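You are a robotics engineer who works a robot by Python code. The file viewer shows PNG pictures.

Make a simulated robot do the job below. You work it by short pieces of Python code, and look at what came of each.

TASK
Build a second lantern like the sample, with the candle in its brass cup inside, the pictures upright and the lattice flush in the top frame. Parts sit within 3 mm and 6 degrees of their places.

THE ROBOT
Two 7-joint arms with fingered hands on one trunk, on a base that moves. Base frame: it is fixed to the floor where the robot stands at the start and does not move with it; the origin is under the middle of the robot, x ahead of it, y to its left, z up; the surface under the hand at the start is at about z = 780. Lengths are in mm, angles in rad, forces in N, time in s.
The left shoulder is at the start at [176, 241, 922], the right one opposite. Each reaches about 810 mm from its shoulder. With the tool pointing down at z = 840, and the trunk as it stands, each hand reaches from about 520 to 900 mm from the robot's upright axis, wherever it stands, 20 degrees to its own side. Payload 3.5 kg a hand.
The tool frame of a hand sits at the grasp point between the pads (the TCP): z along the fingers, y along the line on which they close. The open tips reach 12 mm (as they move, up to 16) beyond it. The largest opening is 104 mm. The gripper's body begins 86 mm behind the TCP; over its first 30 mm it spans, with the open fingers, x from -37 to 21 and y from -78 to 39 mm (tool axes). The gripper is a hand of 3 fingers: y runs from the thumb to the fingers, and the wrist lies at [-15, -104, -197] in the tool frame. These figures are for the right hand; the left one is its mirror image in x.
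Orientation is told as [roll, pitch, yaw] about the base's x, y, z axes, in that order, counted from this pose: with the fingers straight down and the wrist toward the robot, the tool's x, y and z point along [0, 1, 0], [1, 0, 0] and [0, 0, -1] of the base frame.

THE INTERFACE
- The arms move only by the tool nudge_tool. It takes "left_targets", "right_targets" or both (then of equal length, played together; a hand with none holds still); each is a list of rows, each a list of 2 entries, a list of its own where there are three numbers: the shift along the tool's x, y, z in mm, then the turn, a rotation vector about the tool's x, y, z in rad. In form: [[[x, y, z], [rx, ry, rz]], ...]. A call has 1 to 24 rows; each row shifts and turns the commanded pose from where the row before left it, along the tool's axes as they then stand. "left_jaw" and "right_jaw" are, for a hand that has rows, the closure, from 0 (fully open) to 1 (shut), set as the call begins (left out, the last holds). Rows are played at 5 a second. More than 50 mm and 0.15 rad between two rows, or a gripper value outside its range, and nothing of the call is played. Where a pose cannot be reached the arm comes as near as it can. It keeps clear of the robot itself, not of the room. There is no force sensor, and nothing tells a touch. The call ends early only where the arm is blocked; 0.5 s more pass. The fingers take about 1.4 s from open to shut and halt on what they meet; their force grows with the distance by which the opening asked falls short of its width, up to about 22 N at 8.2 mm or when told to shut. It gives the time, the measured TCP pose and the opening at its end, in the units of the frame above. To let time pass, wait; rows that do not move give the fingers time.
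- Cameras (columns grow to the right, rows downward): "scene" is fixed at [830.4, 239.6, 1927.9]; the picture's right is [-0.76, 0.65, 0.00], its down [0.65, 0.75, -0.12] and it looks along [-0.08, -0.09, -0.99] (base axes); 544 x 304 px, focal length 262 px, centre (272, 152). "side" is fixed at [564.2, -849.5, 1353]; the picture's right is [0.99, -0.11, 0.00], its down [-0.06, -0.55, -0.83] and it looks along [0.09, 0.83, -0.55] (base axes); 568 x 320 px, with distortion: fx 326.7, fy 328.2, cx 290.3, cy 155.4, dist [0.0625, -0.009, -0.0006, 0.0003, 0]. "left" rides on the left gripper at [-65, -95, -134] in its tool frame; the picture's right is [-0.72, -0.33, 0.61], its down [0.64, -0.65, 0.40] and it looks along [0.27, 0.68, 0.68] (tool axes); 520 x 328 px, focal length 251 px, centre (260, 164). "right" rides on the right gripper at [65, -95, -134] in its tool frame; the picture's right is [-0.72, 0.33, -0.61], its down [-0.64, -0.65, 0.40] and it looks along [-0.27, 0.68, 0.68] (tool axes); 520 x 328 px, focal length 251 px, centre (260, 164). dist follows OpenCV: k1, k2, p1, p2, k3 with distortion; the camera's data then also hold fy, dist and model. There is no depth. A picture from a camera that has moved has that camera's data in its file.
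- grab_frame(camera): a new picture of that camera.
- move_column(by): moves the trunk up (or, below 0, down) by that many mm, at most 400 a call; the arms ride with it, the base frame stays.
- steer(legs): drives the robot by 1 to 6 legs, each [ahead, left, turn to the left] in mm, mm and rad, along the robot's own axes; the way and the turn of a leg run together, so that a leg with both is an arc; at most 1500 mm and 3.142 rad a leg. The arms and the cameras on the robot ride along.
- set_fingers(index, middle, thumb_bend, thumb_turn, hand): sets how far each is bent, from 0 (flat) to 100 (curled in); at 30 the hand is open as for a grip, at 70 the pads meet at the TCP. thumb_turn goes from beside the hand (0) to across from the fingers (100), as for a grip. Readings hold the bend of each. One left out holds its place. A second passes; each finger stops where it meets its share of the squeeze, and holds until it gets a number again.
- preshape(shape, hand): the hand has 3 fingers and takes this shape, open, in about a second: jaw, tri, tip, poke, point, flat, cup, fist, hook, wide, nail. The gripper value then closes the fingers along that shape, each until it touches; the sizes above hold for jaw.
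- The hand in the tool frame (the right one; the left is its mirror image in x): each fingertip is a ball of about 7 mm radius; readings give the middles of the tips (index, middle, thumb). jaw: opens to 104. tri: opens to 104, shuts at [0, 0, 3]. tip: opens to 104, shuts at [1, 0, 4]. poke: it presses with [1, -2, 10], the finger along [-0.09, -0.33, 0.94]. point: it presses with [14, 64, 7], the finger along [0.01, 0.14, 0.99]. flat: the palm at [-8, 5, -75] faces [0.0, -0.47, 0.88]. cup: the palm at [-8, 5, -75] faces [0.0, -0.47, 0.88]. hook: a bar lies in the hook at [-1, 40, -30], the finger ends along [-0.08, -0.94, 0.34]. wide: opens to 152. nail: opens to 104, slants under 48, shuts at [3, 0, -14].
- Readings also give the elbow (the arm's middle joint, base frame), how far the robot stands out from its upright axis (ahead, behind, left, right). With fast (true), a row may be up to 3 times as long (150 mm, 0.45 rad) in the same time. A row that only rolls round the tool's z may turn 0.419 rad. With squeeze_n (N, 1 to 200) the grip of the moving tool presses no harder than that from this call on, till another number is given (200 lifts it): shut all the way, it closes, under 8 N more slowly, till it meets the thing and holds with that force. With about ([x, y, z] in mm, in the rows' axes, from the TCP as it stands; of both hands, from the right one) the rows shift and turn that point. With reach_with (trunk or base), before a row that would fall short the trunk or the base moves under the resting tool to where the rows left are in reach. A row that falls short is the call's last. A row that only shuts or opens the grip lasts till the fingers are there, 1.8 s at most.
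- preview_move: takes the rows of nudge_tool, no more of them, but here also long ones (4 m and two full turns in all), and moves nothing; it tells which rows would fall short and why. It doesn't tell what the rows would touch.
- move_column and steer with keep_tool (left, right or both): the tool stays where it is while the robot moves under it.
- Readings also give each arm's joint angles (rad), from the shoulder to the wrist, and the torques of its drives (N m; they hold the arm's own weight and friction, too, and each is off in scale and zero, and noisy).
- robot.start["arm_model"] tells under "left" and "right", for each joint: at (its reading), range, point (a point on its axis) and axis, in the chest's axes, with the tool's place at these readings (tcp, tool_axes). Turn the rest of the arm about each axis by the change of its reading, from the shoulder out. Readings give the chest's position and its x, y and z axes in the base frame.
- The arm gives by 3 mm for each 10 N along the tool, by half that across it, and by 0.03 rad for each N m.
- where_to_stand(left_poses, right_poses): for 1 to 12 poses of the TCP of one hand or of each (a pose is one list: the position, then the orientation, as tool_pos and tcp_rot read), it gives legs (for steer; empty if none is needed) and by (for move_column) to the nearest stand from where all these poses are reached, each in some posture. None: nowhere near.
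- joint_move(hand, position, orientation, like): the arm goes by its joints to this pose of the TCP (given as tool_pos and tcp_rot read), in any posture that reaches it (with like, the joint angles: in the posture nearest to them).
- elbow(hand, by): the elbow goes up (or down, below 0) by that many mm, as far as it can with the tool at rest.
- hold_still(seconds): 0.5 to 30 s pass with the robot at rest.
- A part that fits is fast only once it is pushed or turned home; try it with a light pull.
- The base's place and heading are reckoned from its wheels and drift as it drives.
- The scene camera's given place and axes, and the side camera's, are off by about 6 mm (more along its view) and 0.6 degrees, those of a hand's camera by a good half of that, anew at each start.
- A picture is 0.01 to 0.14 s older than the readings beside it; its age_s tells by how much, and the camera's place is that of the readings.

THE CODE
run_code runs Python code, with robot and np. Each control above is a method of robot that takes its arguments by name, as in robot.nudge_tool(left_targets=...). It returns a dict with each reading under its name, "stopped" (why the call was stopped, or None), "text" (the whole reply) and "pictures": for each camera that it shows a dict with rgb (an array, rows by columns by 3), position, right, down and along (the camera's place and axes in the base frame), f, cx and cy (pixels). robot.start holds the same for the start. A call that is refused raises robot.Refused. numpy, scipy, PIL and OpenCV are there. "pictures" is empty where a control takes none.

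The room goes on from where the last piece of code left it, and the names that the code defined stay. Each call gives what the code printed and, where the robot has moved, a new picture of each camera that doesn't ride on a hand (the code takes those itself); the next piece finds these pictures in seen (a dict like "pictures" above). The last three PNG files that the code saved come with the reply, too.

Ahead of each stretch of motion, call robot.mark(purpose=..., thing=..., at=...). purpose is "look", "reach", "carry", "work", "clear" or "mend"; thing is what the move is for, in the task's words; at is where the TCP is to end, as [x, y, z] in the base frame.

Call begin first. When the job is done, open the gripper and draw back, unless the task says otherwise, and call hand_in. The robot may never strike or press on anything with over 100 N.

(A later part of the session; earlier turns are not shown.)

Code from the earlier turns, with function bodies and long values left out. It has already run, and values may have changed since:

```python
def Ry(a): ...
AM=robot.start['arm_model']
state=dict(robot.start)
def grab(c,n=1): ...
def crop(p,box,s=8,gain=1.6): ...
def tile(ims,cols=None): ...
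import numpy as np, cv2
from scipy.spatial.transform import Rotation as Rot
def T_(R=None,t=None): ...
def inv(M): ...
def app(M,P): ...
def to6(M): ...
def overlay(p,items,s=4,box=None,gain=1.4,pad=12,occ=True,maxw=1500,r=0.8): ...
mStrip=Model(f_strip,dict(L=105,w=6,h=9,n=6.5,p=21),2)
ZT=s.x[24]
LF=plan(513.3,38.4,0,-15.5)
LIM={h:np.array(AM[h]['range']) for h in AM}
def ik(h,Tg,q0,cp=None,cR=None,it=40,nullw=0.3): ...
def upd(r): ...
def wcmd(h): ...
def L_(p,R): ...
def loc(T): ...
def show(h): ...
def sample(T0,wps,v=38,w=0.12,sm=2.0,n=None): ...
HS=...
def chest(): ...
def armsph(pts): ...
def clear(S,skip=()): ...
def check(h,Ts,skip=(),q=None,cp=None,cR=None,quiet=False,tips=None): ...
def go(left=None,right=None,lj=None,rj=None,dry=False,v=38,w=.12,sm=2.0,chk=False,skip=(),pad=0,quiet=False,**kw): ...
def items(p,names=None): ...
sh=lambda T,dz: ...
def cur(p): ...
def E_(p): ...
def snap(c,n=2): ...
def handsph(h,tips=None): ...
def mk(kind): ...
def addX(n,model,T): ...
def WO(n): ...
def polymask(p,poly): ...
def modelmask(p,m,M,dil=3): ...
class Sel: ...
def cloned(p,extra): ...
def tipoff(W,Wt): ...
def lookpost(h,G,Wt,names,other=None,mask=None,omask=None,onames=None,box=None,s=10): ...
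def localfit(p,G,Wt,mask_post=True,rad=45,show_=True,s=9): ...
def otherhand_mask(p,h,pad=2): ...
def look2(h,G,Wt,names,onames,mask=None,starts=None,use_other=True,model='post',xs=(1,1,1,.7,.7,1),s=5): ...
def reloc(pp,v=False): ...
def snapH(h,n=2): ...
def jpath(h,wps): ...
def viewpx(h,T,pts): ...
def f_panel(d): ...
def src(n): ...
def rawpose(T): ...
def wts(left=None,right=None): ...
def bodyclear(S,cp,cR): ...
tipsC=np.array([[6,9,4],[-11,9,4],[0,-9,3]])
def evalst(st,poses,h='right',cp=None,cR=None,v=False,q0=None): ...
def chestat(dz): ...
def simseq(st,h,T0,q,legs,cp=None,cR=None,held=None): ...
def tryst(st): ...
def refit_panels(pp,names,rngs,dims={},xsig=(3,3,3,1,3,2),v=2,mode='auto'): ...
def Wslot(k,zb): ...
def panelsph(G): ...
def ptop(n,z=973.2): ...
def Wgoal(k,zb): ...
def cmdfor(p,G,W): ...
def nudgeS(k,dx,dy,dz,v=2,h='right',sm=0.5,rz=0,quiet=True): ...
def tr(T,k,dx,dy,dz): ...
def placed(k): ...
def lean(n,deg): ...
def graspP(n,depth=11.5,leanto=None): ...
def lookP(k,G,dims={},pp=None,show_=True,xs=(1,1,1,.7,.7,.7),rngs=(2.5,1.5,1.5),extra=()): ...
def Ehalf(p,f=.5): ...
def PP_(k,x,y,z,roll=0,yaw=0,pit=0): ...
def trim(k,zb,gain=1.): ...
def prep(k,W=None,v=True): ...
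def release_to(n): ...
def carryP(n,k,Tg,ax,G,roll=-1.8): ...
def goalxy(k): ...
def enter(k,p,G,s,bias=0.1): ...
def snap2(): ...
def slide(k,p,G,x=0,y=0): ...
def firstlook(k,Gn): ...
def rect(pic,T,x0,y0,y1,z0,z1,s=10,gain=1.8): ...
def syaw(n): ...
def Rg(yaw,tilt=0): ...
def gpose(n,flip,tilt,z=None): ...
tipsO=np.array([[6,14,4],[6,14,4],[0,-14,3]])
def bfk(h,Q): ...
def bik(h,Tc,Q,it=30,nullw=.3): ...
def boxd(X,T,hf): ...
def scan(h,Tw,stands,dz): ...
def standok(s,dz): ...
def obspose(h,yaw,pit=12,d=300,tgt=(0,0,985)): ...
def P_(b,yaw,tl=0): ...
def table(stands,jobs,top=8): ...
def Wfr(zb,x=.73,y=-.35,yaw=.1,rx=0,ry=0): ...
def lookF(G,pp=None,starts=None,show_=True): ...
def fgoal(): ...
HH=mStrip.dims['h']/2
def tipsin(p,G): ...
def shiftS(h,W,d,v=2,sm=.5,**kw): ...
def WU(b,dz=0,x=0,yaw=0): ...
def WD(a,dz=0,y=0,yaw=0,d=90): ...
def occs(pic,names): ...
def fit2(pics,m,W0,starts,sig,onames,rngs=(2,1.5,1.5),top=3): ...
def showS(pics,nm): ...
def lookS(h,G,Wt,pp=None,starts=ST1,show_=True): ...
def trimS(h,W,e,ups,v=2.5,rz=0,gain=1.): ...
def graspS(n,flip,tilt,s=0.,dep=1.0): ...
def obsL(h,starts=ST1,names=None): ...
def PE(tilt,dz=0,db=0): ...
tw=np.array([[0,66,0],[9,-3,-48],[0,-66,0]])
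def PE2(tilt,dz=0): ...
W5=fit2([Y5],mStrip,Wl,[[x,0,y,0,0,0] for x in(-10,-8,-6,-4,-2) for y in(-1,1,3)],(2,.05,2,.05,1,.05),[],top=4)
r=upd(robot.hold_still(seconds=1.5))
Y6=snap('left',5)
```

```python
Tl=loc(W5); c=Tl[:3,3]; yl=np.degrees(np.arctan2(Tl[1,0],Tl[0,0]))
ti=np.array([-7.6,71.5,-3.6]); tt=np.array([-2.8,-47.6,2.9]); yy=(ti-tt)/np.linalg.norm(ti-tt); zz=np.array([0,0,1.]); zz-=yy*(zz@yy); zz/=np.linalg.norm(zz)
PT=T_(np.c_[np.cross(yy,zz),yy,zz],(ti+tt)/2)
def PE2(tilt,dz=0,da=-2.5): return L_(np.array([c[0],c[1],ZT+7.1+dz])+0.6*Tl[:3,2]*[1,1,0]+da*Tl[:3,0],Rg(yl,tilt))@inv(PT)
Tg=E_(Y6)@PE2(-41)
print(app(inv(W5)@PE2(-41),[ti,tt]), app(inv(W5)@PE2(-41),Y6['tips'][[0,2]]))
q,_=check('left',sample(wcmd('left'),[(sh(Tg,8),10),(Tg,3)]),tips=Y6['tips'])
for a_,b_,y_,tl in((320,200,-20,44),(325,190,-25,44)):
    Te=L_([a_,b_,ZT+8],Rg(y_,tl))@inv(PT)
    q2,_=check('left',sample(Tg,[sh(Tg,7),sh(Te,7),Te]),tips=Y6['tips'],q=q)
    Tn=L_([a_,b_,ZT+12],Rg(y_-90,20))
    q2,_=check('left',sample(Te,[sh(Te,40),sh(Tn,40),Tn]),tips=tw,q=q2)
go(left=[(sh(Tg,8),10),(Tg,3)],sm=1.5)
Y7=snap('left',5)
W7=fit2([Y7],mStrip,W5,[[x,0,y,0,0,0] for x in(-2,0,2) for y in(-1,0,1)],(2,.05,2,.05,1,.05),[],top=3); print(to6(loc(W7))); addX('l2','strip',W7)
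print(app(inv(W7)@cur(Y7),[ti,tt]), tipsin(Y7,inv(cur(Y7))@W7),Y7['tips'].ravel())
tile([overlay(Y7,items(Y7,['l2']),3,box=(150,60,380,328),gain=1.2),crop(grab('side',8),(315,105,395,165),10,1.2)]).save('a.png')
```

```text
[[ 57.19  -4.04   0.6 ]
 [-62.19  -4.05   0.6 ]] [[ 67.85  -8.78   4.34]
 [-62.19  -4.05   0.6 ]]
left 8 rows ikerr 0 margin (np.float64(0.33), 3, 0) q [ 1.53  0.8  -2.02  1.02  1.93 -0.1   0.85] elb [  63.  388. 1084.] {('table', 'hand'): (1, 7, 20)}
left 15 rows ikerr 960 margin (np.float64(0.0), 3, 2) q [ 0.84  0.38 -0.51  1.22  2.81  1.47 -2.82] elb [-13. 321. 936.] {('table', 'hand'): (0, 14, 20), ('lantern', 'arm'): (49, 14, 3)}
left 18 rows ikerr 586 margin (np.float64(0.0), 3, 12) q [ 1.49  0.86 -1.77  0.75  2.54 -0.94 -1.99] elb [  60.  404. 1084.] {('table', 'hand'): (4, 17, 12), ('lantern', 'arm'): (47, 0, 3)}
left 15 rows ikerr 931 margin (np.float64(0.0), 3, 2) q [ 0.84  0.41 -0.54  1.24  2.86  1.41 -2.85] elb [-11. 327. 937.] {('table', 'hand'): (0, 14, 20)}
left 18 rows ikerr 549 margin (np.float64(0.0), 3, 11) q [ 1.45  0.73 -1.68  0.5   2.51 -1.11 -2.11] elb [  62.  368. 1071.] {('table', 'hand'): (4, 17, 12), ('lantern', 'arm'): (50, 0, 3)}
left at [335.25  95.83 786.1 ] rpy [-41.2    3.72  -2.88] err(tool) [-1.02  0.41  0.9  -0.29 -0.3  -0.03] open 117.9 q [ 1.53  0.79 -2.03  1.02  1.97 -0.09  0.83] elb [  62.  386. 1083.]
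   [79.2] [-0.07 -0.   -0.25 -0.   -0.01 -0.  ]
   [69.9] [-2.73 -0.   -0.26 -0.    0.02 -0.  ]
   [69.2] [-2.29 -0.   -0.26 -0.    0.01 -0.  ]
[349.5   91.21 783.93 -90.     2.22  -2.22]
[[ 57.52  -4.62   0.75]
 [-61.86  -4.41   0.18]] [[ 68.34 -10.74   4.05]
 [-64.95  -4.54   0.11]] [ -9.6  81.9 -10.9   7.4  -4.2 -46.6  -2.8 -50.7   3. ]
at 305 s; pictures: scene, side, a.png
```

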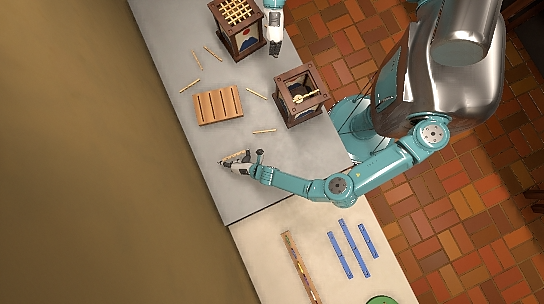

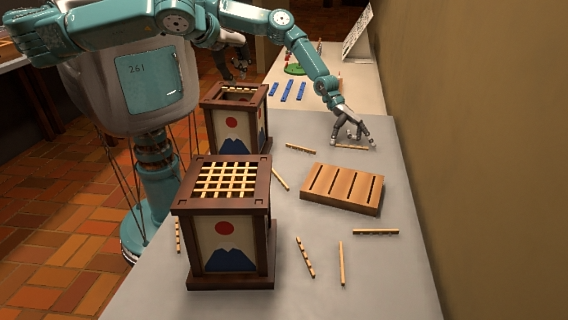

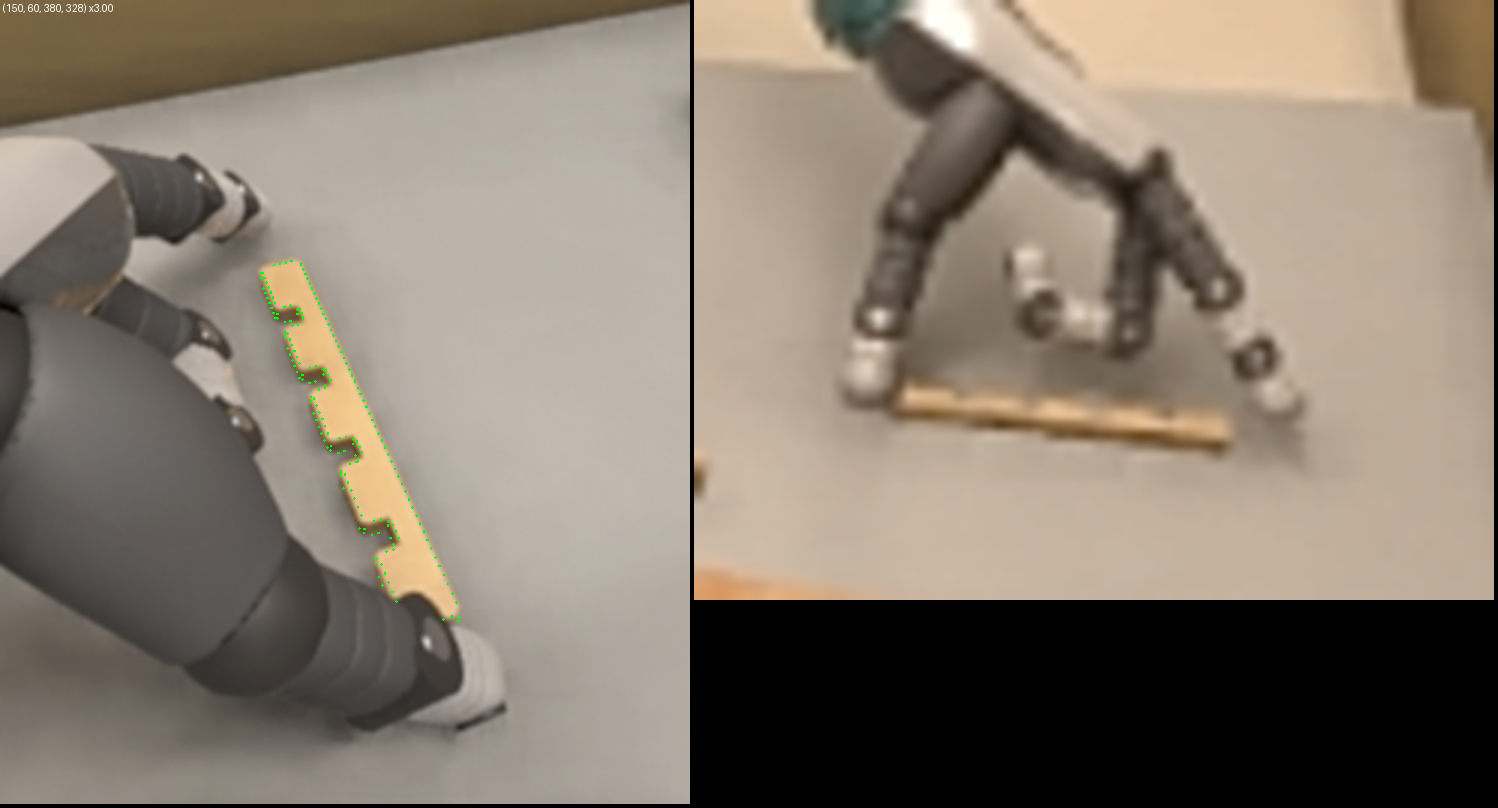

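```python
r=upd(robot.set_fingers(index=24.5,hand='left'))
print(np.array(state['left_fingertips']).ravel(),state['left_bend'])
r=upd(robot.hold_still(seconds=1.5)); show('left')
print(np.array(state['left_fingertips']).ravel(),state['left_bend'])
Y8=snap('left',5)
W8=fit2([Y8],mStrip,W7,[[x,0,y,0,0,0] for x in(-7,-5,-3,-1) for y in(-1,0,1)],(2,.05,2,.05,1,.05),[],top=3); print(to6(loc(W8))); addX('l2','strip',W8)
print(tipsin(Y8,inv(cur(Y8))@W8))
tile([overlay(Y8,items(Y8,['l2']),3,box=(150,60,380,328),gain=1.2),crop(grab('side',8),(315,105,395,165),10,1.2)]).save('a.png')
```

```text
[ -7.7  73.3  -4.    7.4  -4.2 -46.6  -2.9 -46.3   4.2] [19.0, 93.0, 35.0, 96.0]
left at [335.32  95.95 786.  ] rpy [-41.2    3.67  -2.93] err(tool) [-0.86  0.48  0.89 -0.3  -0.29  0.05] open 103.5 q [ 1.54  0.8  -2.04  1.02  1.97 -0.09  0.83] elb [  64.  384. 1087.]
[ -6.5  67.   -0.3   7.4  -4.2 -46.6  -2.9 -50.9   3.9] [23.0, 93.0, 37.0, 97.0]
   [72.9] [-6.37 -0.   -1.29 -0.   -0.23  0.  ]
   [62.1] [-3.18 -0.   -1.29 -0.   -0.21 -0.  ]
   [61.1] [-2.79 -0.   -1.28 -0.   -0.2  -0.  ]
[343.07  90.23 783.93 -90.     2.04  -2.04]
[[ 59.86  -2.3    1.07]
 [-58.15  -4.21   1.52]]
at 308 s; pictures: scene, side, a.png
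```

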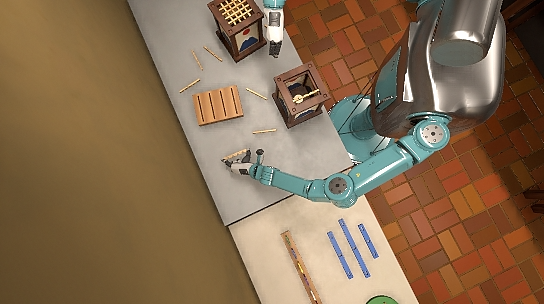

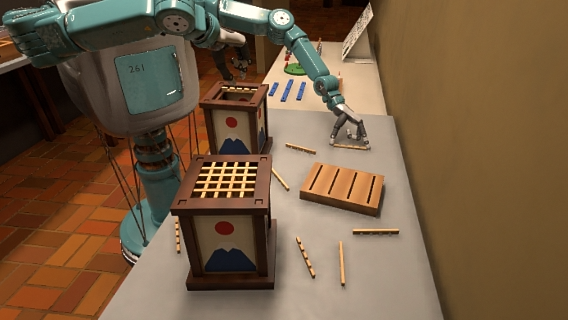

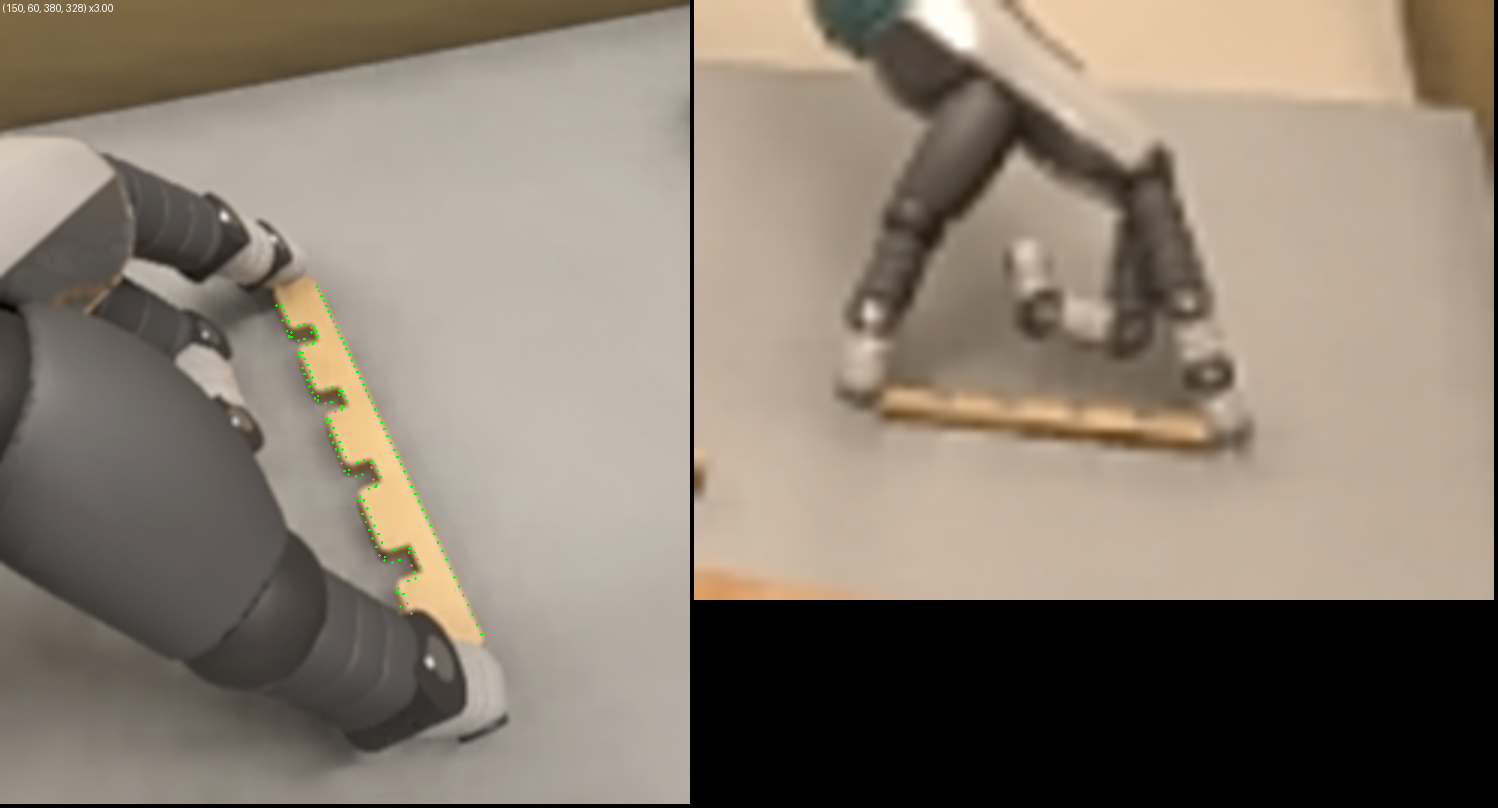

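```python
Gl=inv(cur(Y8))@W8
go(left=[(sh(wcmd('left'),8),3)],sm=1)
Y9=snap('left',5)
W9=fit2([Y9],mStrip,cur(Y9)@Gl,[[x,y,0,0,0,0] for y in(0,3,7) for x in(-3,0,3)],(1,2,1,1,1,1),[],top=3); addX('l2','strip',W9); print(to6(loc(W9)))
print(tipsin(Y9,inv(cur(Y9))@W9),Y9['tips'].ravel(),state['left_bend'])
tile([overlay(Y9,items(Y9,['l2']),3,box=(150,60,380,328),gain=1.2),crop(grab('side',8),(315,105,395,165),10,1.2)]).save('a.png')
```

```text
left at [335.74  96.61 794.2 ] rpy [-41.37   3.67  -2.93] err(tool) [-0.5   0.85  0.27 -0.3  -0.47  0.05] open 103.5 q [ 1.59  0.8  -2.11  1.05  1.96 -0.07  0.88] elb [  63.  387. 1096.]
   [75.] [-3.13  3.16  1.4  -0.49 -0.18  0.11]
   [74.9] [ 0.03  7.12  0.18 -0.44 -0.02  0.67]
   [72.1] [-0.24  5.79  0.55 -0.61 -0.03  0.45]
[339.3   91.44 789.24 -90.6    2.09  -1.84]
[[ 62.98  -5.58  -0.58]
 [-54.78  -6.28   2.43]] [ -6.5  67.   -0.3   7.4  -4.2 -46.6  -0.6 -50.6   3.2] [24.0, 93.0, 37.0, 97.0]
at 309 s; pictures: scene, side, a.png
```

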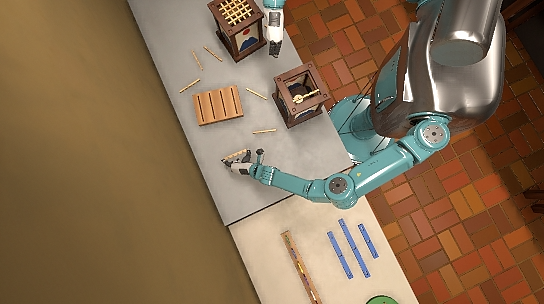

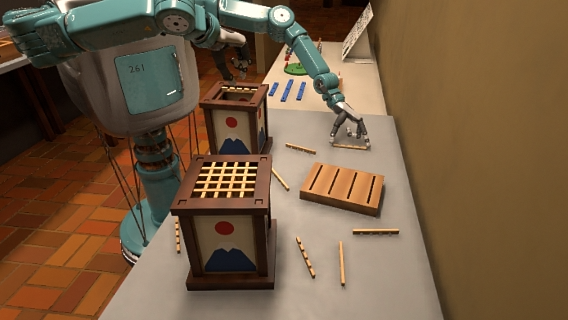

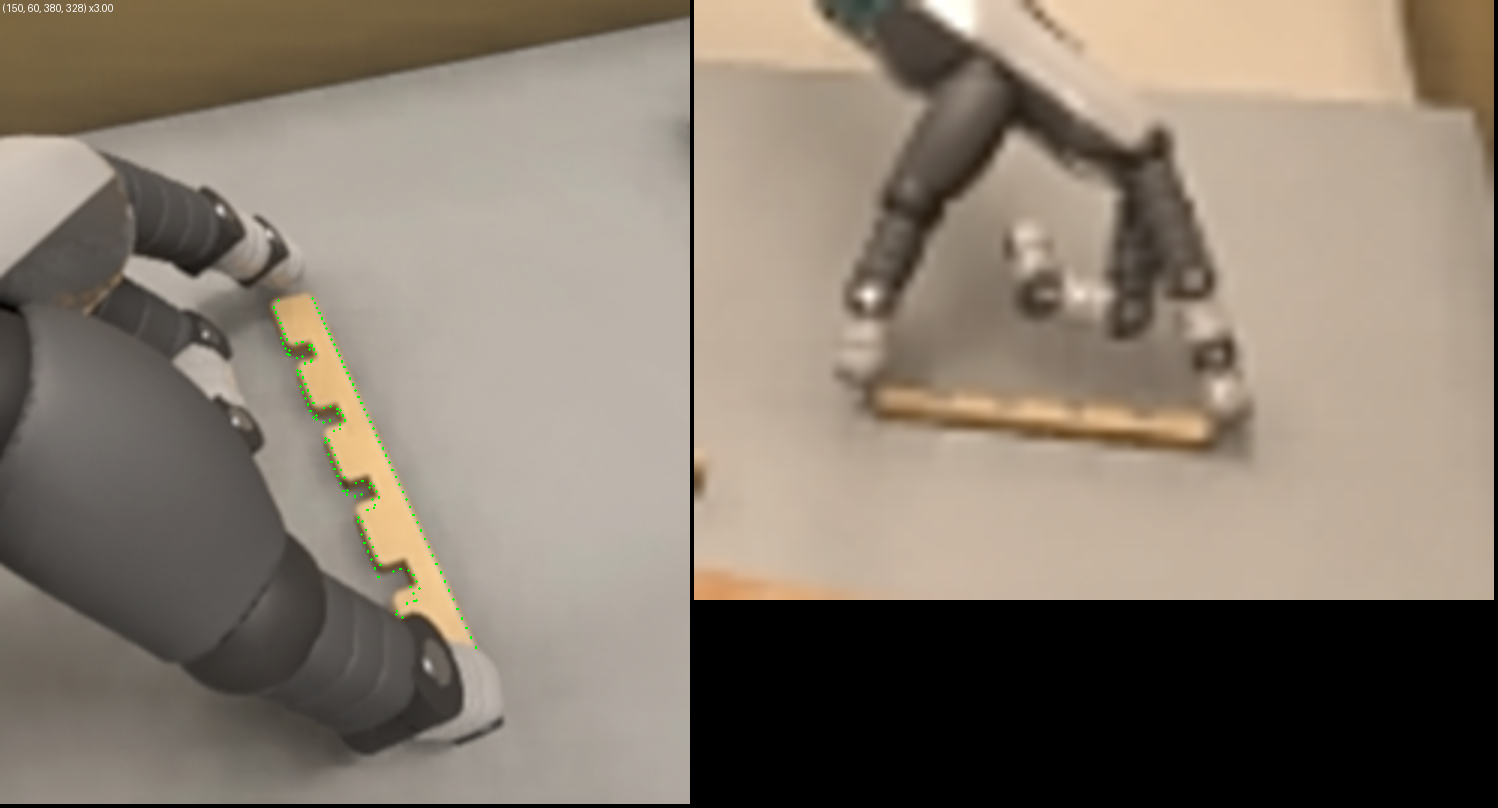

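```python
W9=fit2([Y9],mStrip,W8,[[x,0,y,0,0,0] for x in(-4,-2,0,2) for y in(-1,0,1)],(2,.05,2,.05,1,.05),[],top=3); print(to6(loc(W9))); addX('l2','strip',W9)
print(tipsin(Y9,inv(cur(Y9))@W9))
r=upd(robot.set_fingers(index=19,hand='left'))
T=sh(wcmd('left'),-8.3); T[:3,3]+=LF[:3,:3]@[-3,-.6,0]
go(left=[(sh(T,4),4),(T,3)],sm=1)
Y10=snap('left',5)
W10=fit2([Y10],mStrip,W9,[[x,0,y,0,0,0] for x in(-3,-1,1,3) for y in(-1,0,1)],(2,.05,2,.05,1,.05),[],top=2); print(to6(loc(W10))); addX('l2','strip',W10)
print(tipsin(Y10,inv(cur(Y10))@W10),Y10['tips'].ravel())
tile([overlay(Y10,items(Y10,['l2']),3,box=(150,60,380,328),gain=1.2),crop(grab('side',8),(315,105,395,165),10,1.2)]).save('a.png')
```

```text
[73.4] [ 0.25 -0.   -0.62 -0.   -0.13  0.  ]
   [66.4] [-2.14 -0.   -0.62 -0.   -0.13  0.  ]
   [65.6] [-2.62 -0.   -0.63 -0.   -0.14 -0.  ]
[343.3   89.6  783.93 -90.     1.94  -1.94]
[[ 58.93 -10.74   1.11]
 [-58.83 -11.7    4.19]]
left at [332.34  95.76 787.  ] rpy [-41.37   3.67  -2.93] err(tool) [-1.4   0.39 -0.36 -0.3  -0.47  0.05] open 109.7 q [ 1.57  0.79 -2.1   1.04  1.95 -0.07  0.88] elb [  59.  385. 1089.]
   [76.4] [-0.14 -0.   -0.11 -0.   -0.03 -0.  ]
   [69.8] [-3.66 -0.   -0.12 -0.    0.02 -0.  ]
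[343.15  89.5  783.93 -90.     1.92  -1.92]
[[ 63.31  -6.53   1.42]
 [-62.14  -5.02   2.18]] [ -8.1  73.5  -4.1   7.4  -4.2 -46.6  -2.  -51.6   3.3]
at 311 s; pictures: scene, side, a.png
```

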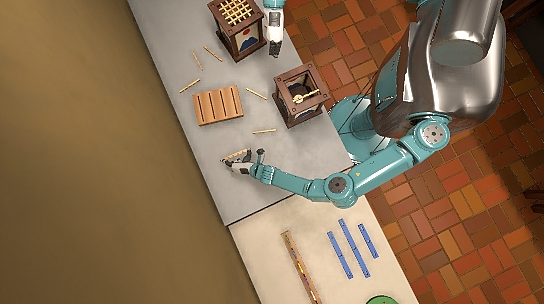

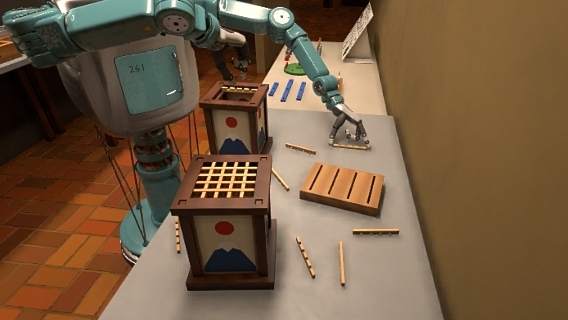

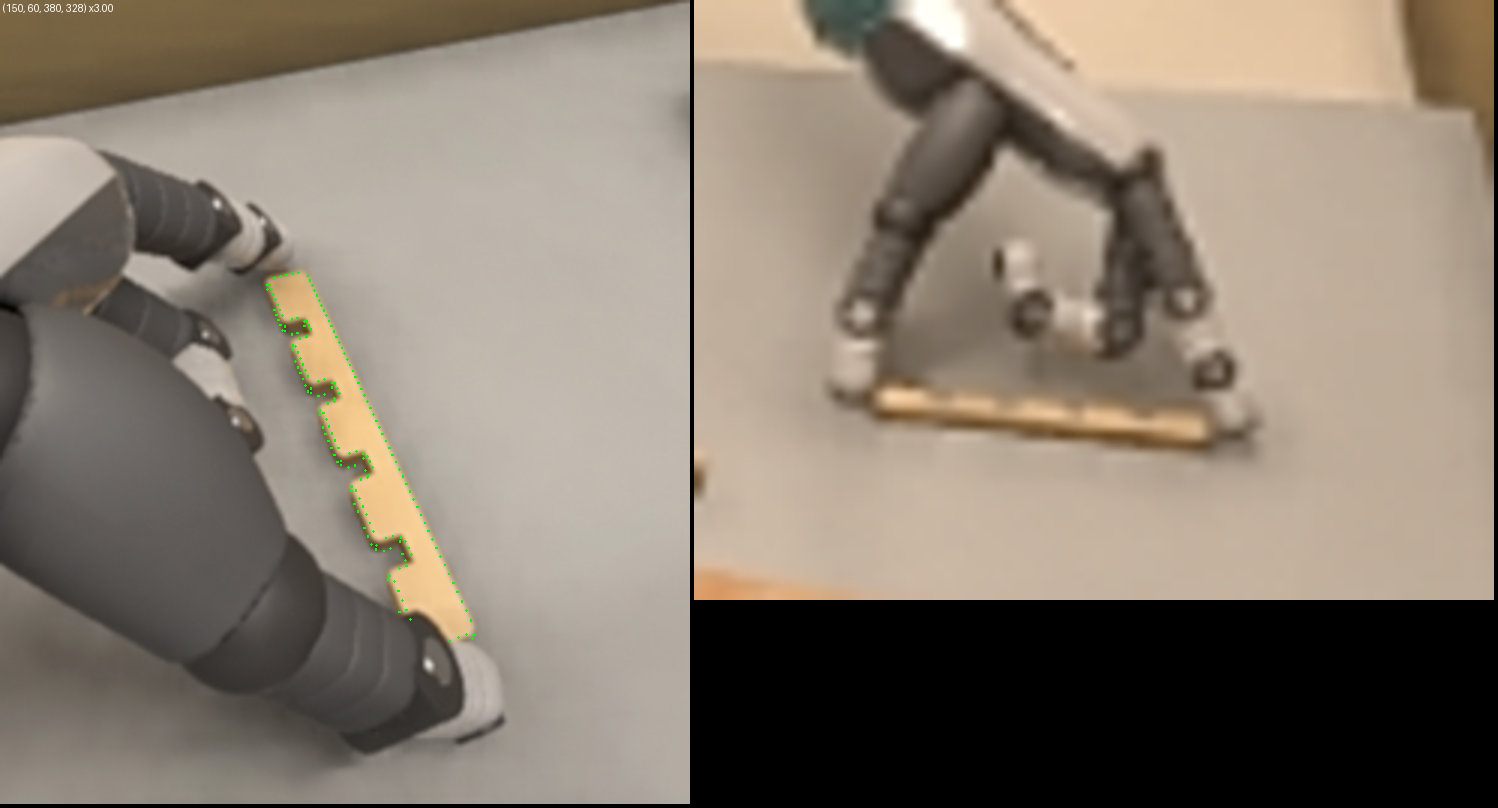

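```python
go(left=[(sh(wcmd('left'),-.8),2)],sm=.5,quiet=True)
r=upd(robot.set_fingers(index=25.5,thumb_bend=43.5,hand='left'))
r=upd(robot.hold_still(seconds=1.2)); show('left')
print(np.array(state['left_fingertips']).ravel(),state['left_bend'])
Y11=snap('left',5)
W11=fit2([Y11],mStrip,W10,[[x,0,y,0,0,0] for x in(-3,-1,1,3) for y in(-1,0,1)],(2,.05,2,.05,1,.05),[],top=2); print(to6(loc(W11))); addX('l2','strip',W11)
print(tipsin(Y11,inv(cur(Y11))@W11)); s0=crop(grab('side',8),(315,105,395,165),8,1.2)
Gl=inv(cur(Y11))@W11
go(left=[(sh(wcmd('left'),7),3)],sm=1)
Y12=snap('left',5); addX('l2','strip',cur(Y12)@Gl)
print(Y12['tips'].ravel(),state['left_bend'])
tile([overlay(Y11,[],3,box=(200,100,380,328),gain=1.2),overlay(Y12,items(Y12,['l2']),3,box=(200,100,380,328),gain=1.2)]).save('a.png')
tile([s0,crop(grab('side',8),(315,105,395,165),8,1.2)]).save('b.png')
```

```text
left at [332.16  96.33 787.1 ] rpy [-41.31   3.67  -3.05] err(tool) [-1.56  0.12 -1.4  -0.22 -0.4   0.13] open 99.2 q [ 1.56  0.79 -2.09  1.04  1.95 -0.07  0.87] elb [  63.  386. 1088.]
[ -6.3  65.5   0.7   7.4  -4.2 -46.6  -4.1 -48.1   3. ] [25.0, 93.0, 45.0, 96.0]
   [67.7] [-4.68  0.   -0.48 -0.    0.46  0.  ]
   [59.8] [ 2.15  0.   -0.57 -0.    0.47  0.  ]
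[338.46  89.22 783.93 -90.     2.28  -2.28]
[[ 59.17  -2.61   1.  ]
 [-54.4   -6.69   1.32]]
left at [332.19  95.92 792.  ] rpy [-41.25   3.61  -2.93] err(tool) [-0.5   0.31  0.45 -0.34 -0.35  0.08] open 97.7 q [ 1.6   0.79 -2.15  1.06  1.95 -0.05  0.91] elb [  64.  385. 1098.]
[ -8.5  66.    0.    7.4  -4.2 -46.6  -2.7 -45.8   2.9] [25.0, 93.0, 47.0, 97.0]
at 316 s; pictures: scene, side, a.png, b.png
```

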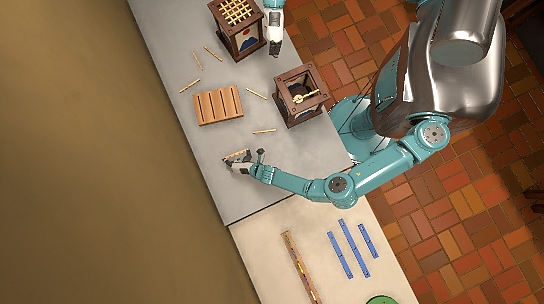

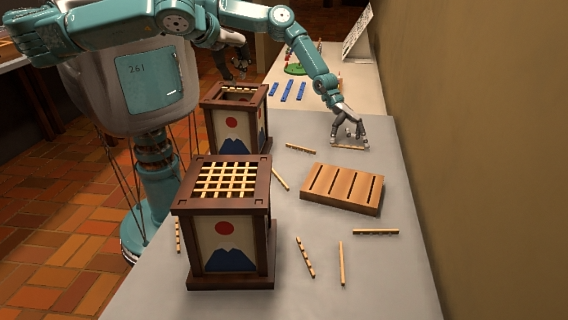

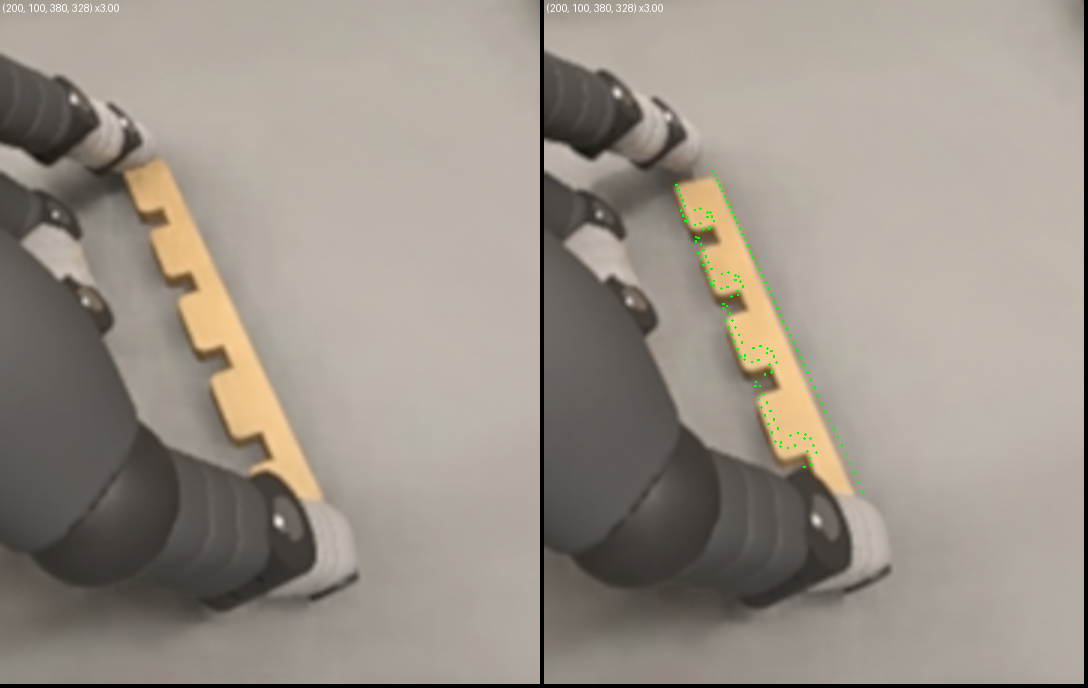

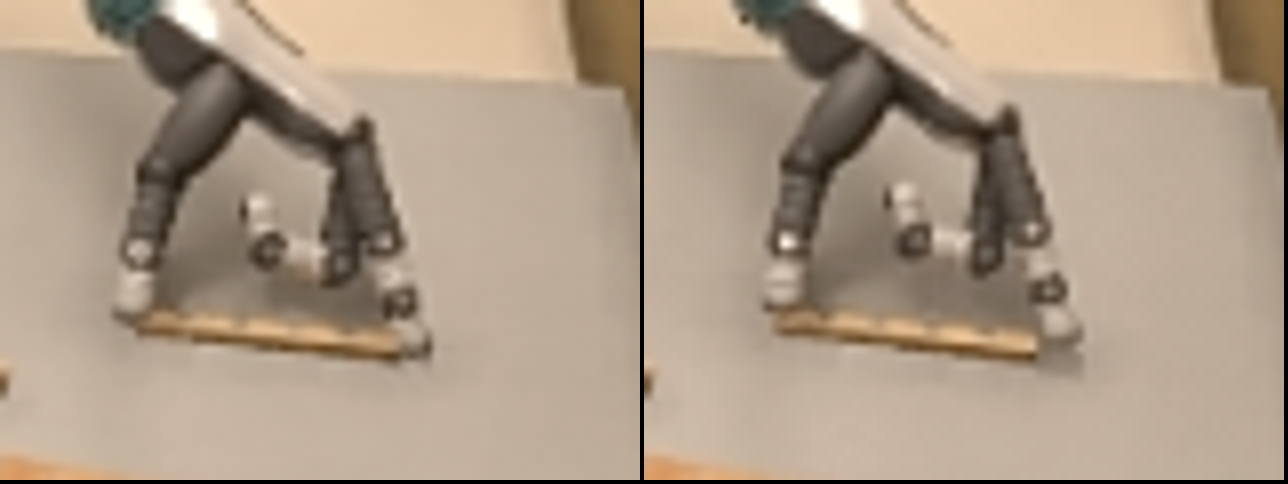

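```python
W12=fit2([Y12],mStrip,W11,[[x,0,y,0,0,0] for x in(-4,-2,0,2) for y in(-1,0,1)],(2,.05,2,.05,1,.05),[],top=2); print(to6(loc(W12))); addX('l2','strip',W12)
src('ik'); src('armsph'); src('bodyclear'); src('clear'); print(HS); print(tipsC,tipsO)
for h in AM: print(h,[np.round(j['range'],2) for j in (robot.start['arm_model'][h]['joints'] if 'joints' in robot.start['arm_model'][h] else [])])
print(app(inv(LF),chest()[0]))
p=grab('right',4); crop(p,(0,0,520,328),2.5,1.3).save('a.png')
```

```text
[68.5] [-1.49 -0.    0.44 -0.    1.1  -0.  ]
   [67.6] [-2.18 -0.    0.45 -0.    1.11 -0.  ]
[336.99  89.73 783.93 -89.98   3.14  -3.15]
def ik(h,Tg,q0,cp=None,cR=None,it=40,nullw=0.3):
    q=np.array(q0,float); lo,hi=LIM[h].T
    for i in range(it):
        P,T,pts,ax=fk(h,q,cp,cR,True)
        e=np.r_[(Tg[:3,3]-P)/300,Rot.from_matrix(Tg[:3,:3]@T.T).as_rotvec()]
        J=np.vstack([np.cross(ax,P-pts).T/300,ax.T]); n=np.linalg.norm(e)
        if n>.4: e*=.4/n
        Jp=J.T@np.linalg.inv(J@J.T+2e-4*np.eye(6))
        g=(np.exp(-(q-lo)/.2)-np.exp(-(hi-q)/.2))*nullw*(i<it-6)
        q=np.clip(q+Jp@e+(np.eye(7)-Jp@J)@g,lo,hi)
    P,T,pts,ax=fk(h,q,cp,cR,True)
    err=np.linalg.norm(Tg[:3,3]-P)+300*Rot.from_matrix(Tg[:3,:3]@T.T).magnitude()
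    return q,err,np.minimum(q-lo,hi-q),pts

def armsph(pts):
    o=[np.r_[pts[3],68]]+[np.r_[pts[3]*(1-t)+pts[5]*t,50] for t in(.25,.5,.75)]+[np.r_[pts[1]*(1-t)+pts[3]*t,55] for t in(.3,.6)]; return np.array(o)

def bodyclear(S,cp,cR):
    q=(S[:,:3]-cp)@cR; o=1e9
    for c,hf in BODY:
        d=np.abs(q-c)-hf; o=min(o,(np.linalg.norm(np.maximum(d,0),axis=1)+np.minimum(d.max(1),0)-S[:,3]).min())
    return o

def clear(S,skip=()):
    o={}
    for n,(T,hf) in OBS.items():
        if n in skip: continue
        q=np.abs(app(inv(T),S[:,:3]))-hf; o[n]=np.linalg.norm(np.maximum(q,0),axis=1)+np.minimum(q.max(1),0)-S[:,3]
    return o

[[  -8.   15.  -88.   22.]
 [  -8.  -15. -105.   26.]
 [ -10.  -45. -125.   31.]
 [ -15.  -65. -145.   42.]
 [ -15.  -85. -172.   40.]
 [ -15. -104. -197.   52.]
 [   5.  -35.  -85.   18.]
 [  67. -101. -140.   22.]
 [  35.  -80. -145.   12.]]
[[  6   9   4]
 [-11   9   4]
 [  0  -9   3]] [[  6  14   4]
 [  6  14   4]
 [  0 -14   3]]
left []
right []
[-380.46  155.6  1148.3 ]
at 316 s; pictures: a.png
```

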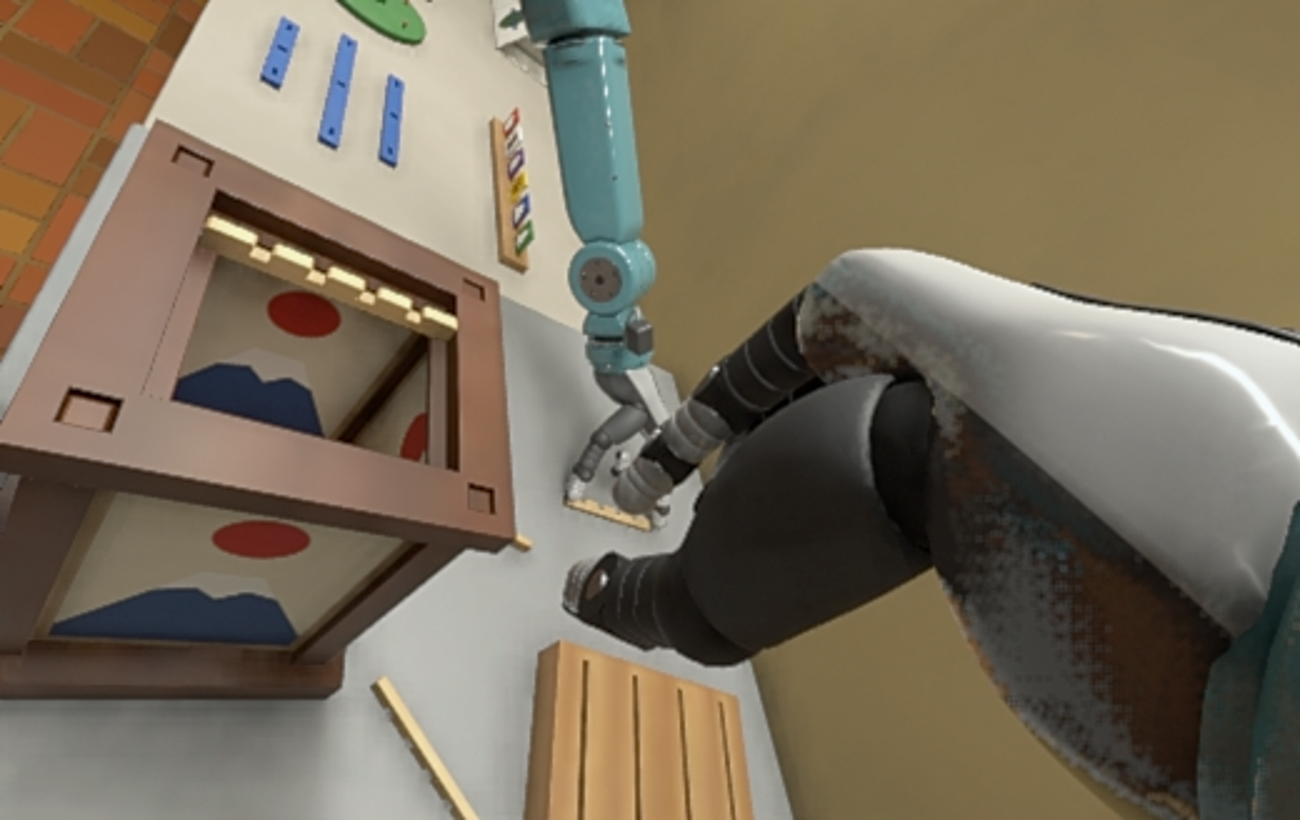

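```python
import time
cp,cR=chest(); rng=np.random.default_rng(1)
print(LIM['left'].T,LIM['right'].T)
def giverS(s,tl=0):   # left tool pose in the strip frame (thumb on the notch side)
    R=np.c_[[1,0,0],[0,0,-1],[0,1,0]]@Ry(tl); return T_(R,np.array([s,0,0])-R@np.array([-3,0,-14.]))
def recvS(s,fl,tl=0,dep=3):
    R=np.c_[[fl,0,0],[0,-fl,0],[0,0,-1]]@Ry(tl); return T_(R,np.array([s,0,HH-dep])-R@np.array([0,0,4.]))
tipsN=np.array([[-3,12,-14],[9,-3,-48],[-3,-12,-14]]); tipsR=np.array([[0,15,4],[-9,-3,-48],[0,-16,3]])
HL=handsph('left',tipsN); HR=handsph('right',tipsR)
def sph(T,H): return np.c_[app(T,H[:,:3]),H[:,3]]
def gap(A,B): return (np.linalg.norm(A[:,None,:3]-B[None,:,:3],axis=2)-A[:,None,3]-B[None,:,3]).min()
for sL,sR in((-22,11),(22,-11),(-22,22),(22,-22),(-22,33),(22,-33)):
    for fl in(1,-1):
        print(sL,sR,fl,[round(gap(sph(giverS(sL),HL),sph(recvS(sR,fl,tl),HR))) for tl in(-25,-12,0,12,25)])
qL=np.array(state['left_joint angles']); qR=np.array(state['right_joint angles'])
t0=time.time(); ik('left',wcmd('left'),qL,cp,cR,it=25); print(time.time()-t0)
```

```text
[[-1.15 -0.4  -2.57  0.03 -2.86 -2.01 -3.  ]
 [ 2.97  2.57  2.57  2.51  2.86  2.01  3.  ]] [[-1.15 -0.4  -2.57  0.03 -2.86 -2.01 -3.  ]
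 [ 2.97  2.57  2.57  2.51  2.86  2.01  3.  ]]
-22 11 1 [13, 13, 13, 11, 3]
-22 11 -1 [-9, -6, 13, 13, 13]
22 -11 1 [-4, 5, 12, 17, 21]
22 -11 -1 [13, 17, 15, 10, 2]
-22 22 1 [22, 22, 22, 19, 13]
-22 22 -1 [-15, -4, 22, 22, 22]
22 -22 1 [5, 15, 23, 27, 30]
22 -22 -1 [16, 15, 23, 17, 11]
-22 33 1 [32, 32, 32, 28, 17]
-22 33 -1 [-19, 1, 23, 24, 32]
22 -33 1 [15, 25, 33, 38, 41]
22 -33 -1 [21, 16, 19, 18, 8]
0.03076910972595215
at 316 s; pictures: none, as the robot has not moved
```

```python
def evalp(h,T,q0,H):
    q,e,m,pts=ik(h,T,q0,cp,cR,it=22)
    if e>2: return None
    A=armsph(pts); S=sph(T,H); cl=min(v.min() for v in clear(np.vstack([S,A])).values()); bc=bodyclear(np.vstack([S,A[1:4]]),cp,cR)
    return q,m.min(),min(cl,bc),np.vstack([S,A])
res=[]; t0=time.time(); n=0
qL0=np.array([1.3,.9,-1.4,1.4,1.5,-.5,-.8]); 
while time.time()-t0<100:
    n+=1
    R=Rot.random(random_state=rng.integers(1<<30)).as_matrix()
    if R[2,2]<-.2 or R[2,1]>.3: continue     # receiver not from below, giver not from below
    P=np.array([rng.uniform(-10,220),rng.uniform(-220,220),rng.uniform(880,1100)])
    if max(abs(P[0]),abs(P[1]))<135: continue
    W=L_(P,R); sg=rng.choice([1,-1]); fl=rng.choice([1,-1]); tl=rng.choice([0,10,20])*(1 if (fl<0 and sg<0) or (fl>0 and sg>0) else -1)
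    TL=W@giverS(22*sg); TR=W@recvS(-11*sg,fl,tl)
    wl=app(TL,[15,-104,-197]); wr=app(TR,[-15,-104,-197])
    a=evalp('left',TL,qL0,HL)
    if a is None or a[1]<.15 or a[2]<15: continue
    b=evalp('right',TR,qR,HR)
    if b is None or b[1]<.15 or b[2]<15: continue
    g=gap(a[3],b[3])
    if g<8: continue
    res.append((min(a[1],b[1]),P,R,sg,fl,tl,a[0],b[0],a[2],b[2],g))
print(n,len(res)); res.sort(key=lambda r:-r[0])
for r_ in res[:14]: print(round(r_[0],2),r_[1].round(0),'axis',r_[2][:,0].round(2),'up',r_[2][:,2].round(2),r_[3:6],r_[6].round(1),r_[7].round(1),np.round(r_[8:]))
```

```text
9388 37
0.82 [ 131. -153. 1033.] axis [-0.61  0.31 -0.73] up [-0.69  0.24  0.68] (np.int64(-1), np.int64(1), np.int64(0)) [ 1.7  0.6 -1.5  1.4  1.5 -0.5  2.2] [ 1.8  0.4 -1.6  1.5  1.6 -0.5 -1. ] [73. 64. 13.]
0.62 [ 139.  -28. 1096.] axis [-0.52  0.71 -0.47] up [-0.68 -0.02  0.73] (np.int64(-1), np.int64(1), np.int64(0)) [ 1.8  0.7 -1.2  1.4  1.7 -1.4  1.9] [ 1.9  0.3 -1.5  1.6  1.1 -0.4  0.1] [125.  97.  13.]
0.59 [ 183. -203. 1073.] axis [-0.12  0.78 -0.61] up [-0.93  0.12  0.34] (np.int64(1), np.int64(1), np.int64(20)) [ 1.7  0.2 -1.2  0.9  1.2 -1.2  1.5] [ 1.4  0.2 -0.9  0.9  2.2 -0.7 -1.7] [117.  75.  20.]
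0.58 [ 159. -119.  907.] axis [-0.62  0.71 -0.33] up [-0.68 -0.28  0.68] (np.int64(-1), np.int64(1), np.int64(0)) [ 1.5  0.2 -1.1  0.9  1.1 -1.3  1.9] [ 1.2  0.2 -1.   0.9  2.2 -0.7 -1.7] [49. 20. 13.]
0.56 [  -4. -145. 1087.] axis [-0.81 -0.46 -0.36] up [-0.22 -0.33  0.92] (np.int64(-1), np.int64(-1), np.int64(0)) [ 2.2  0.2 -1.8  1.9  1.1 -1.4 -2. ] [ 2.4  0.5 -1.9  1.8  1.6 -1.2  1.9] [ 72. 107.  13.]
0.44 [ 180. -184. 1052.] axis [-0.64  0.58 -0.51] up [-0.72 -0.21  0.66] (np.int64(-1), np.int64(1), np.int64(0)) [ 1.8  0.  -1.1  0.6  1.2 -1.3  1.9] [ 1.5  0.2 -1.   0.7  2.2 -0.9 -1.8] [113.  70.  13.]
0.44 [  24. -195.  977.] axis [ 0.54  0.81 -0.24] up [-0.71  0.59  0.39] (np.int64(1), np.int64(-1), np.int64(-20)) [ 1.7  0.  -1.4  1.   1.4 -1.4  1. ] [ 2.   0.5 -1.8  1.8  1.3 -1.3 -2.1] [76. 68. 13.]
0.44 [ 155.  -79. 1033.] axis [-0.12  0.68 -0.72] up [-0.52  0.58  0.63] (np.int64(1), np.int64(1), np.int64(10)) [ 1.6  0.5 -1.2  0.9  2.1 -1.3  0.8] [ 2.2  0.  -2.   1.5  0.7 -0.7  0.9] [66. 65. 16.]
0.43 [ 185. -143. 1028.] axis [-0.22  0.54 -0.81] up [-0.97  0.    0.26] (np.int64(-1), np.int64(1), np.int64(-10)) [ 1.5  0.4 -1.1  1.4  0.8 -1.   2. ] [ 0.9  0.  -0.5  1.2  1.9 -0.5 -2.4] [89. 46. 13.]
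0.41 [ 154.  -73. 1031.] axis [-0.76  0.57 -0.31] up [-0.17  0.29  0.94] (np.int64(-1), np.int64(1), np.int64(-20)) [ 1.5  0.5 -1.1  0.9  2.2 -1.2  1.5] [ 2.   0.  -1.8  1.2  1.4 -0.8 -0.3] [92. 61. 13.]
0.4 [ 141. -187. 1052.] axis [-0.74 -0.47 -0.48] up [-0.44 -0.2   0.88] (np.int64(1), np.int64(-1), np.int64(-10)) [ 2.   0.1 -2.   1.5  0.7 -1.1 -2. ] [ 2.2 -0.  -2.   1.   1.5 -1.1  1.7] [ 40. 112.  18.]
0.38 [ 212. -212. 1076.] axis [ 0.39  0.3  -0.87] up [-0.83  0.52 -0.2 ] (np.int64(1), np.int64(1), np.int64(0)) [ 1.5  0.2 -1.2  0.7  2.  -0.5  0.2] [ 1.  -0.  -0.6  1.1 -0.1  0.2 -0.7] [72. 61. 12.]
0.35 [ 183. -101. 1094.] axis [-0.34  0.86 -0.38] up [-0.92 -0.21  0.34] (np.int64(1), np.int64(1), np.int64(10)) [ 1.8  0.4 -1.2  1.2  1.1 -1.7  1.8] [ 1.3  0.1 -0.8  1.   2.2 -0.6 -1.7] [123.  72.  16.]
0.34 [  23. -208. 1094.] axis [-0.51  0.86 -0.02] up [-0.02  0.01  1.  ] (np.int64(1), np.int64(1), np.int64(20)) [ 1.8 -0.  -1.2  0.4  2.1 -1.7  1.7] [ 2.   0.3 -1.5  0.6  2.2 -1.5 -0.6] [ 87. 132.  20.]
at 316 s; pictures: none, as the robot has not moved
```

```python
Tl=loc(W12); yl=np.degrees(np.arctan2(Tl[1,0],Tl[0,0])); print(yl)
Tn=W12@giverS(-22); print(to6(loc(Tn)), loc(Tn)[:3,:3].round(2))
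Th=sh(Tn,52)
q,_=check('left',sample(wcmd('left'),[sh(wcmd('left'),22),Th]),tips=state['left_fingertips'])
q,_=check('left',sample(Th,[Tn]),tips=tipsN,q=q)
go(left=[sh(wcmd('left'),22),Th],dry=True)
```

```text
-4.009313912608767
[318.04  91.06 769.93 179.87  -6.3    0.01] [[ 1.   -0.07  0.  ]
 [-0.07 -1.   -0.  ]
 [ 0.    0.   -1.  ]]
left 17 rows ikerr 1464 margin (np.float64(0.0), 2, 13) q [ 1.82 -0.39 -1.52  0.03  1.76 -1.92 -2.72] elb [ -86.   80. 1166.] {('table', 'hand'): (13, 0, 12)}
left 4 rows ikerr 1148 margin (np.float64(0.0), 2, 0) q [ 1.64 -0.4  -1.39  0.03  1.9  -2.01 -3.  ] elb [ -89.   78. 1120.] {('table', 'hand'): (-5, 3, 20)}
left 17 rows ikerr 1464 margin (np.float64(0.0), 2, 13) q [ 1.82 -0.39 -1.52  0.03  1.76 -1.92 -2.72] elb [ -86.   80. 1166.] {('table', 'hand'): (13, 0, 12)}
arm-arm -19.0
left hand would fall short: row 12, 13, 14, 15 (row 12: the arm is stretched; short by 1.0 mm and 0.122 rad; the last pose is in reach with the trunk moved by -150.0 mm; with reach_with the robot looks for a place from which the rows are in reach)
at 316 s; pictures: scene, side
```

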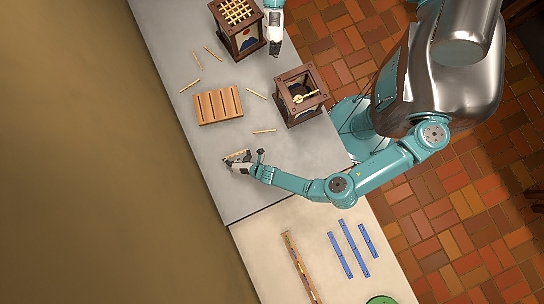

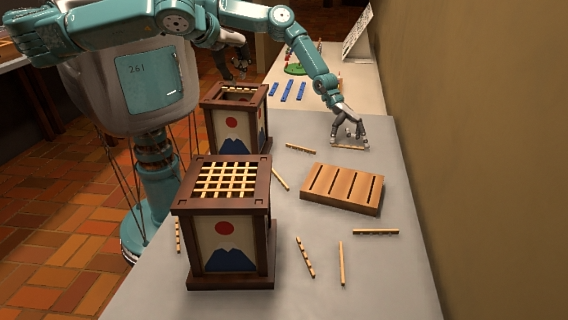

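```python
for s_ in(-22,-44):
  for tl in(8,12,16,20):
    Tn=L_(app(loc(W12),[s_,0,0])*[1,1,0]+[0,0,ZT+10]-Rg(yl-90,tl)@np.array([-3,0,-14.]),Rg(yl-90,tl))
    q,e,m,pts=ik('left',Tn,[1.3,.67,-1.26,.8,1.74,-.68,-1.3],cp,cR); print(s_,tl,round(e),q,round(m.min(),2))
print(inv(W12)@Tn)
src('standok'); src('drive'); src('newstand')
```

```text
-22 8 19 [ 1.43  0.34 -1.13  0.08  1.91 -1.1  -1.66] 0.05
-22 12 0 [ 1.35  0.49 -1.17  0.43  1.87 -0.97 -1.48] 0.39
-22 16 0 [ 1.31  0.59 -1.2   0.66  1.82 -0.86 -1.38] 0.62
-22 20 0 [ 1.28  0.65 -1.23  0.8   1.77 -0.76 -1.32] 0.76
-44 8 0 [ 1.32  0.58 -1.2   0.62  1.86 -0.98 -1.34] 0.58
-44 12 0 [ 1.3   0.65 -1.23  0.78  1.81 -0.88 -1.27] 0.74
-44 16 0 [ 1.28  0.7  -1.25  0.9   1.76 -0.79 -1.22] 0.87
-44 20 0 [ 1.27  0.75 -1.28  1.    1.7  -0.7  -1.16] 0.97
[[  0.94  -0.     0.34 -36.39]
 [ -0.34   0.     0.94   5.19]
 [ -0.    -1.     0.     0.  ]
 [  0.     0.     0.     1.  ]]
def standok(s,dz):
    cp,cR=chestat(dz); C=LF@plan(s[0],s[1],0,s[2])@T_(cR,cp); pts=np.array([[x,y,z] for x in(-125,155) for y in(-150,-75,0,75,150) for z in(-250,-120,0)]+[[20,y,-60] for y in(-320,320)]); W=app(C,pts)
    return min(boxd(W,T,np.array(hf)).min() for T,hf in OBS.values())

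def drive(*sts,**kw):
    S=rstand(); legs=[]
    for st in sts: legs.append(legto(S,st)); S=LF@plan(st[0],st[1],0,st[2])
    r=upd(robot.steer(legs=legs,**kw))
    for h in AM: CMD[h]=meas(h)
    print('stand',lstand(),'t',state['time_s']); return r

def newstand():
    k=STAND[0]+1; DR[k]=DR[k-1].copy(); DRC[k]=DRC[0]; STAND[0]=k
at 316 s; pictures: none, as the robot has not moved
```

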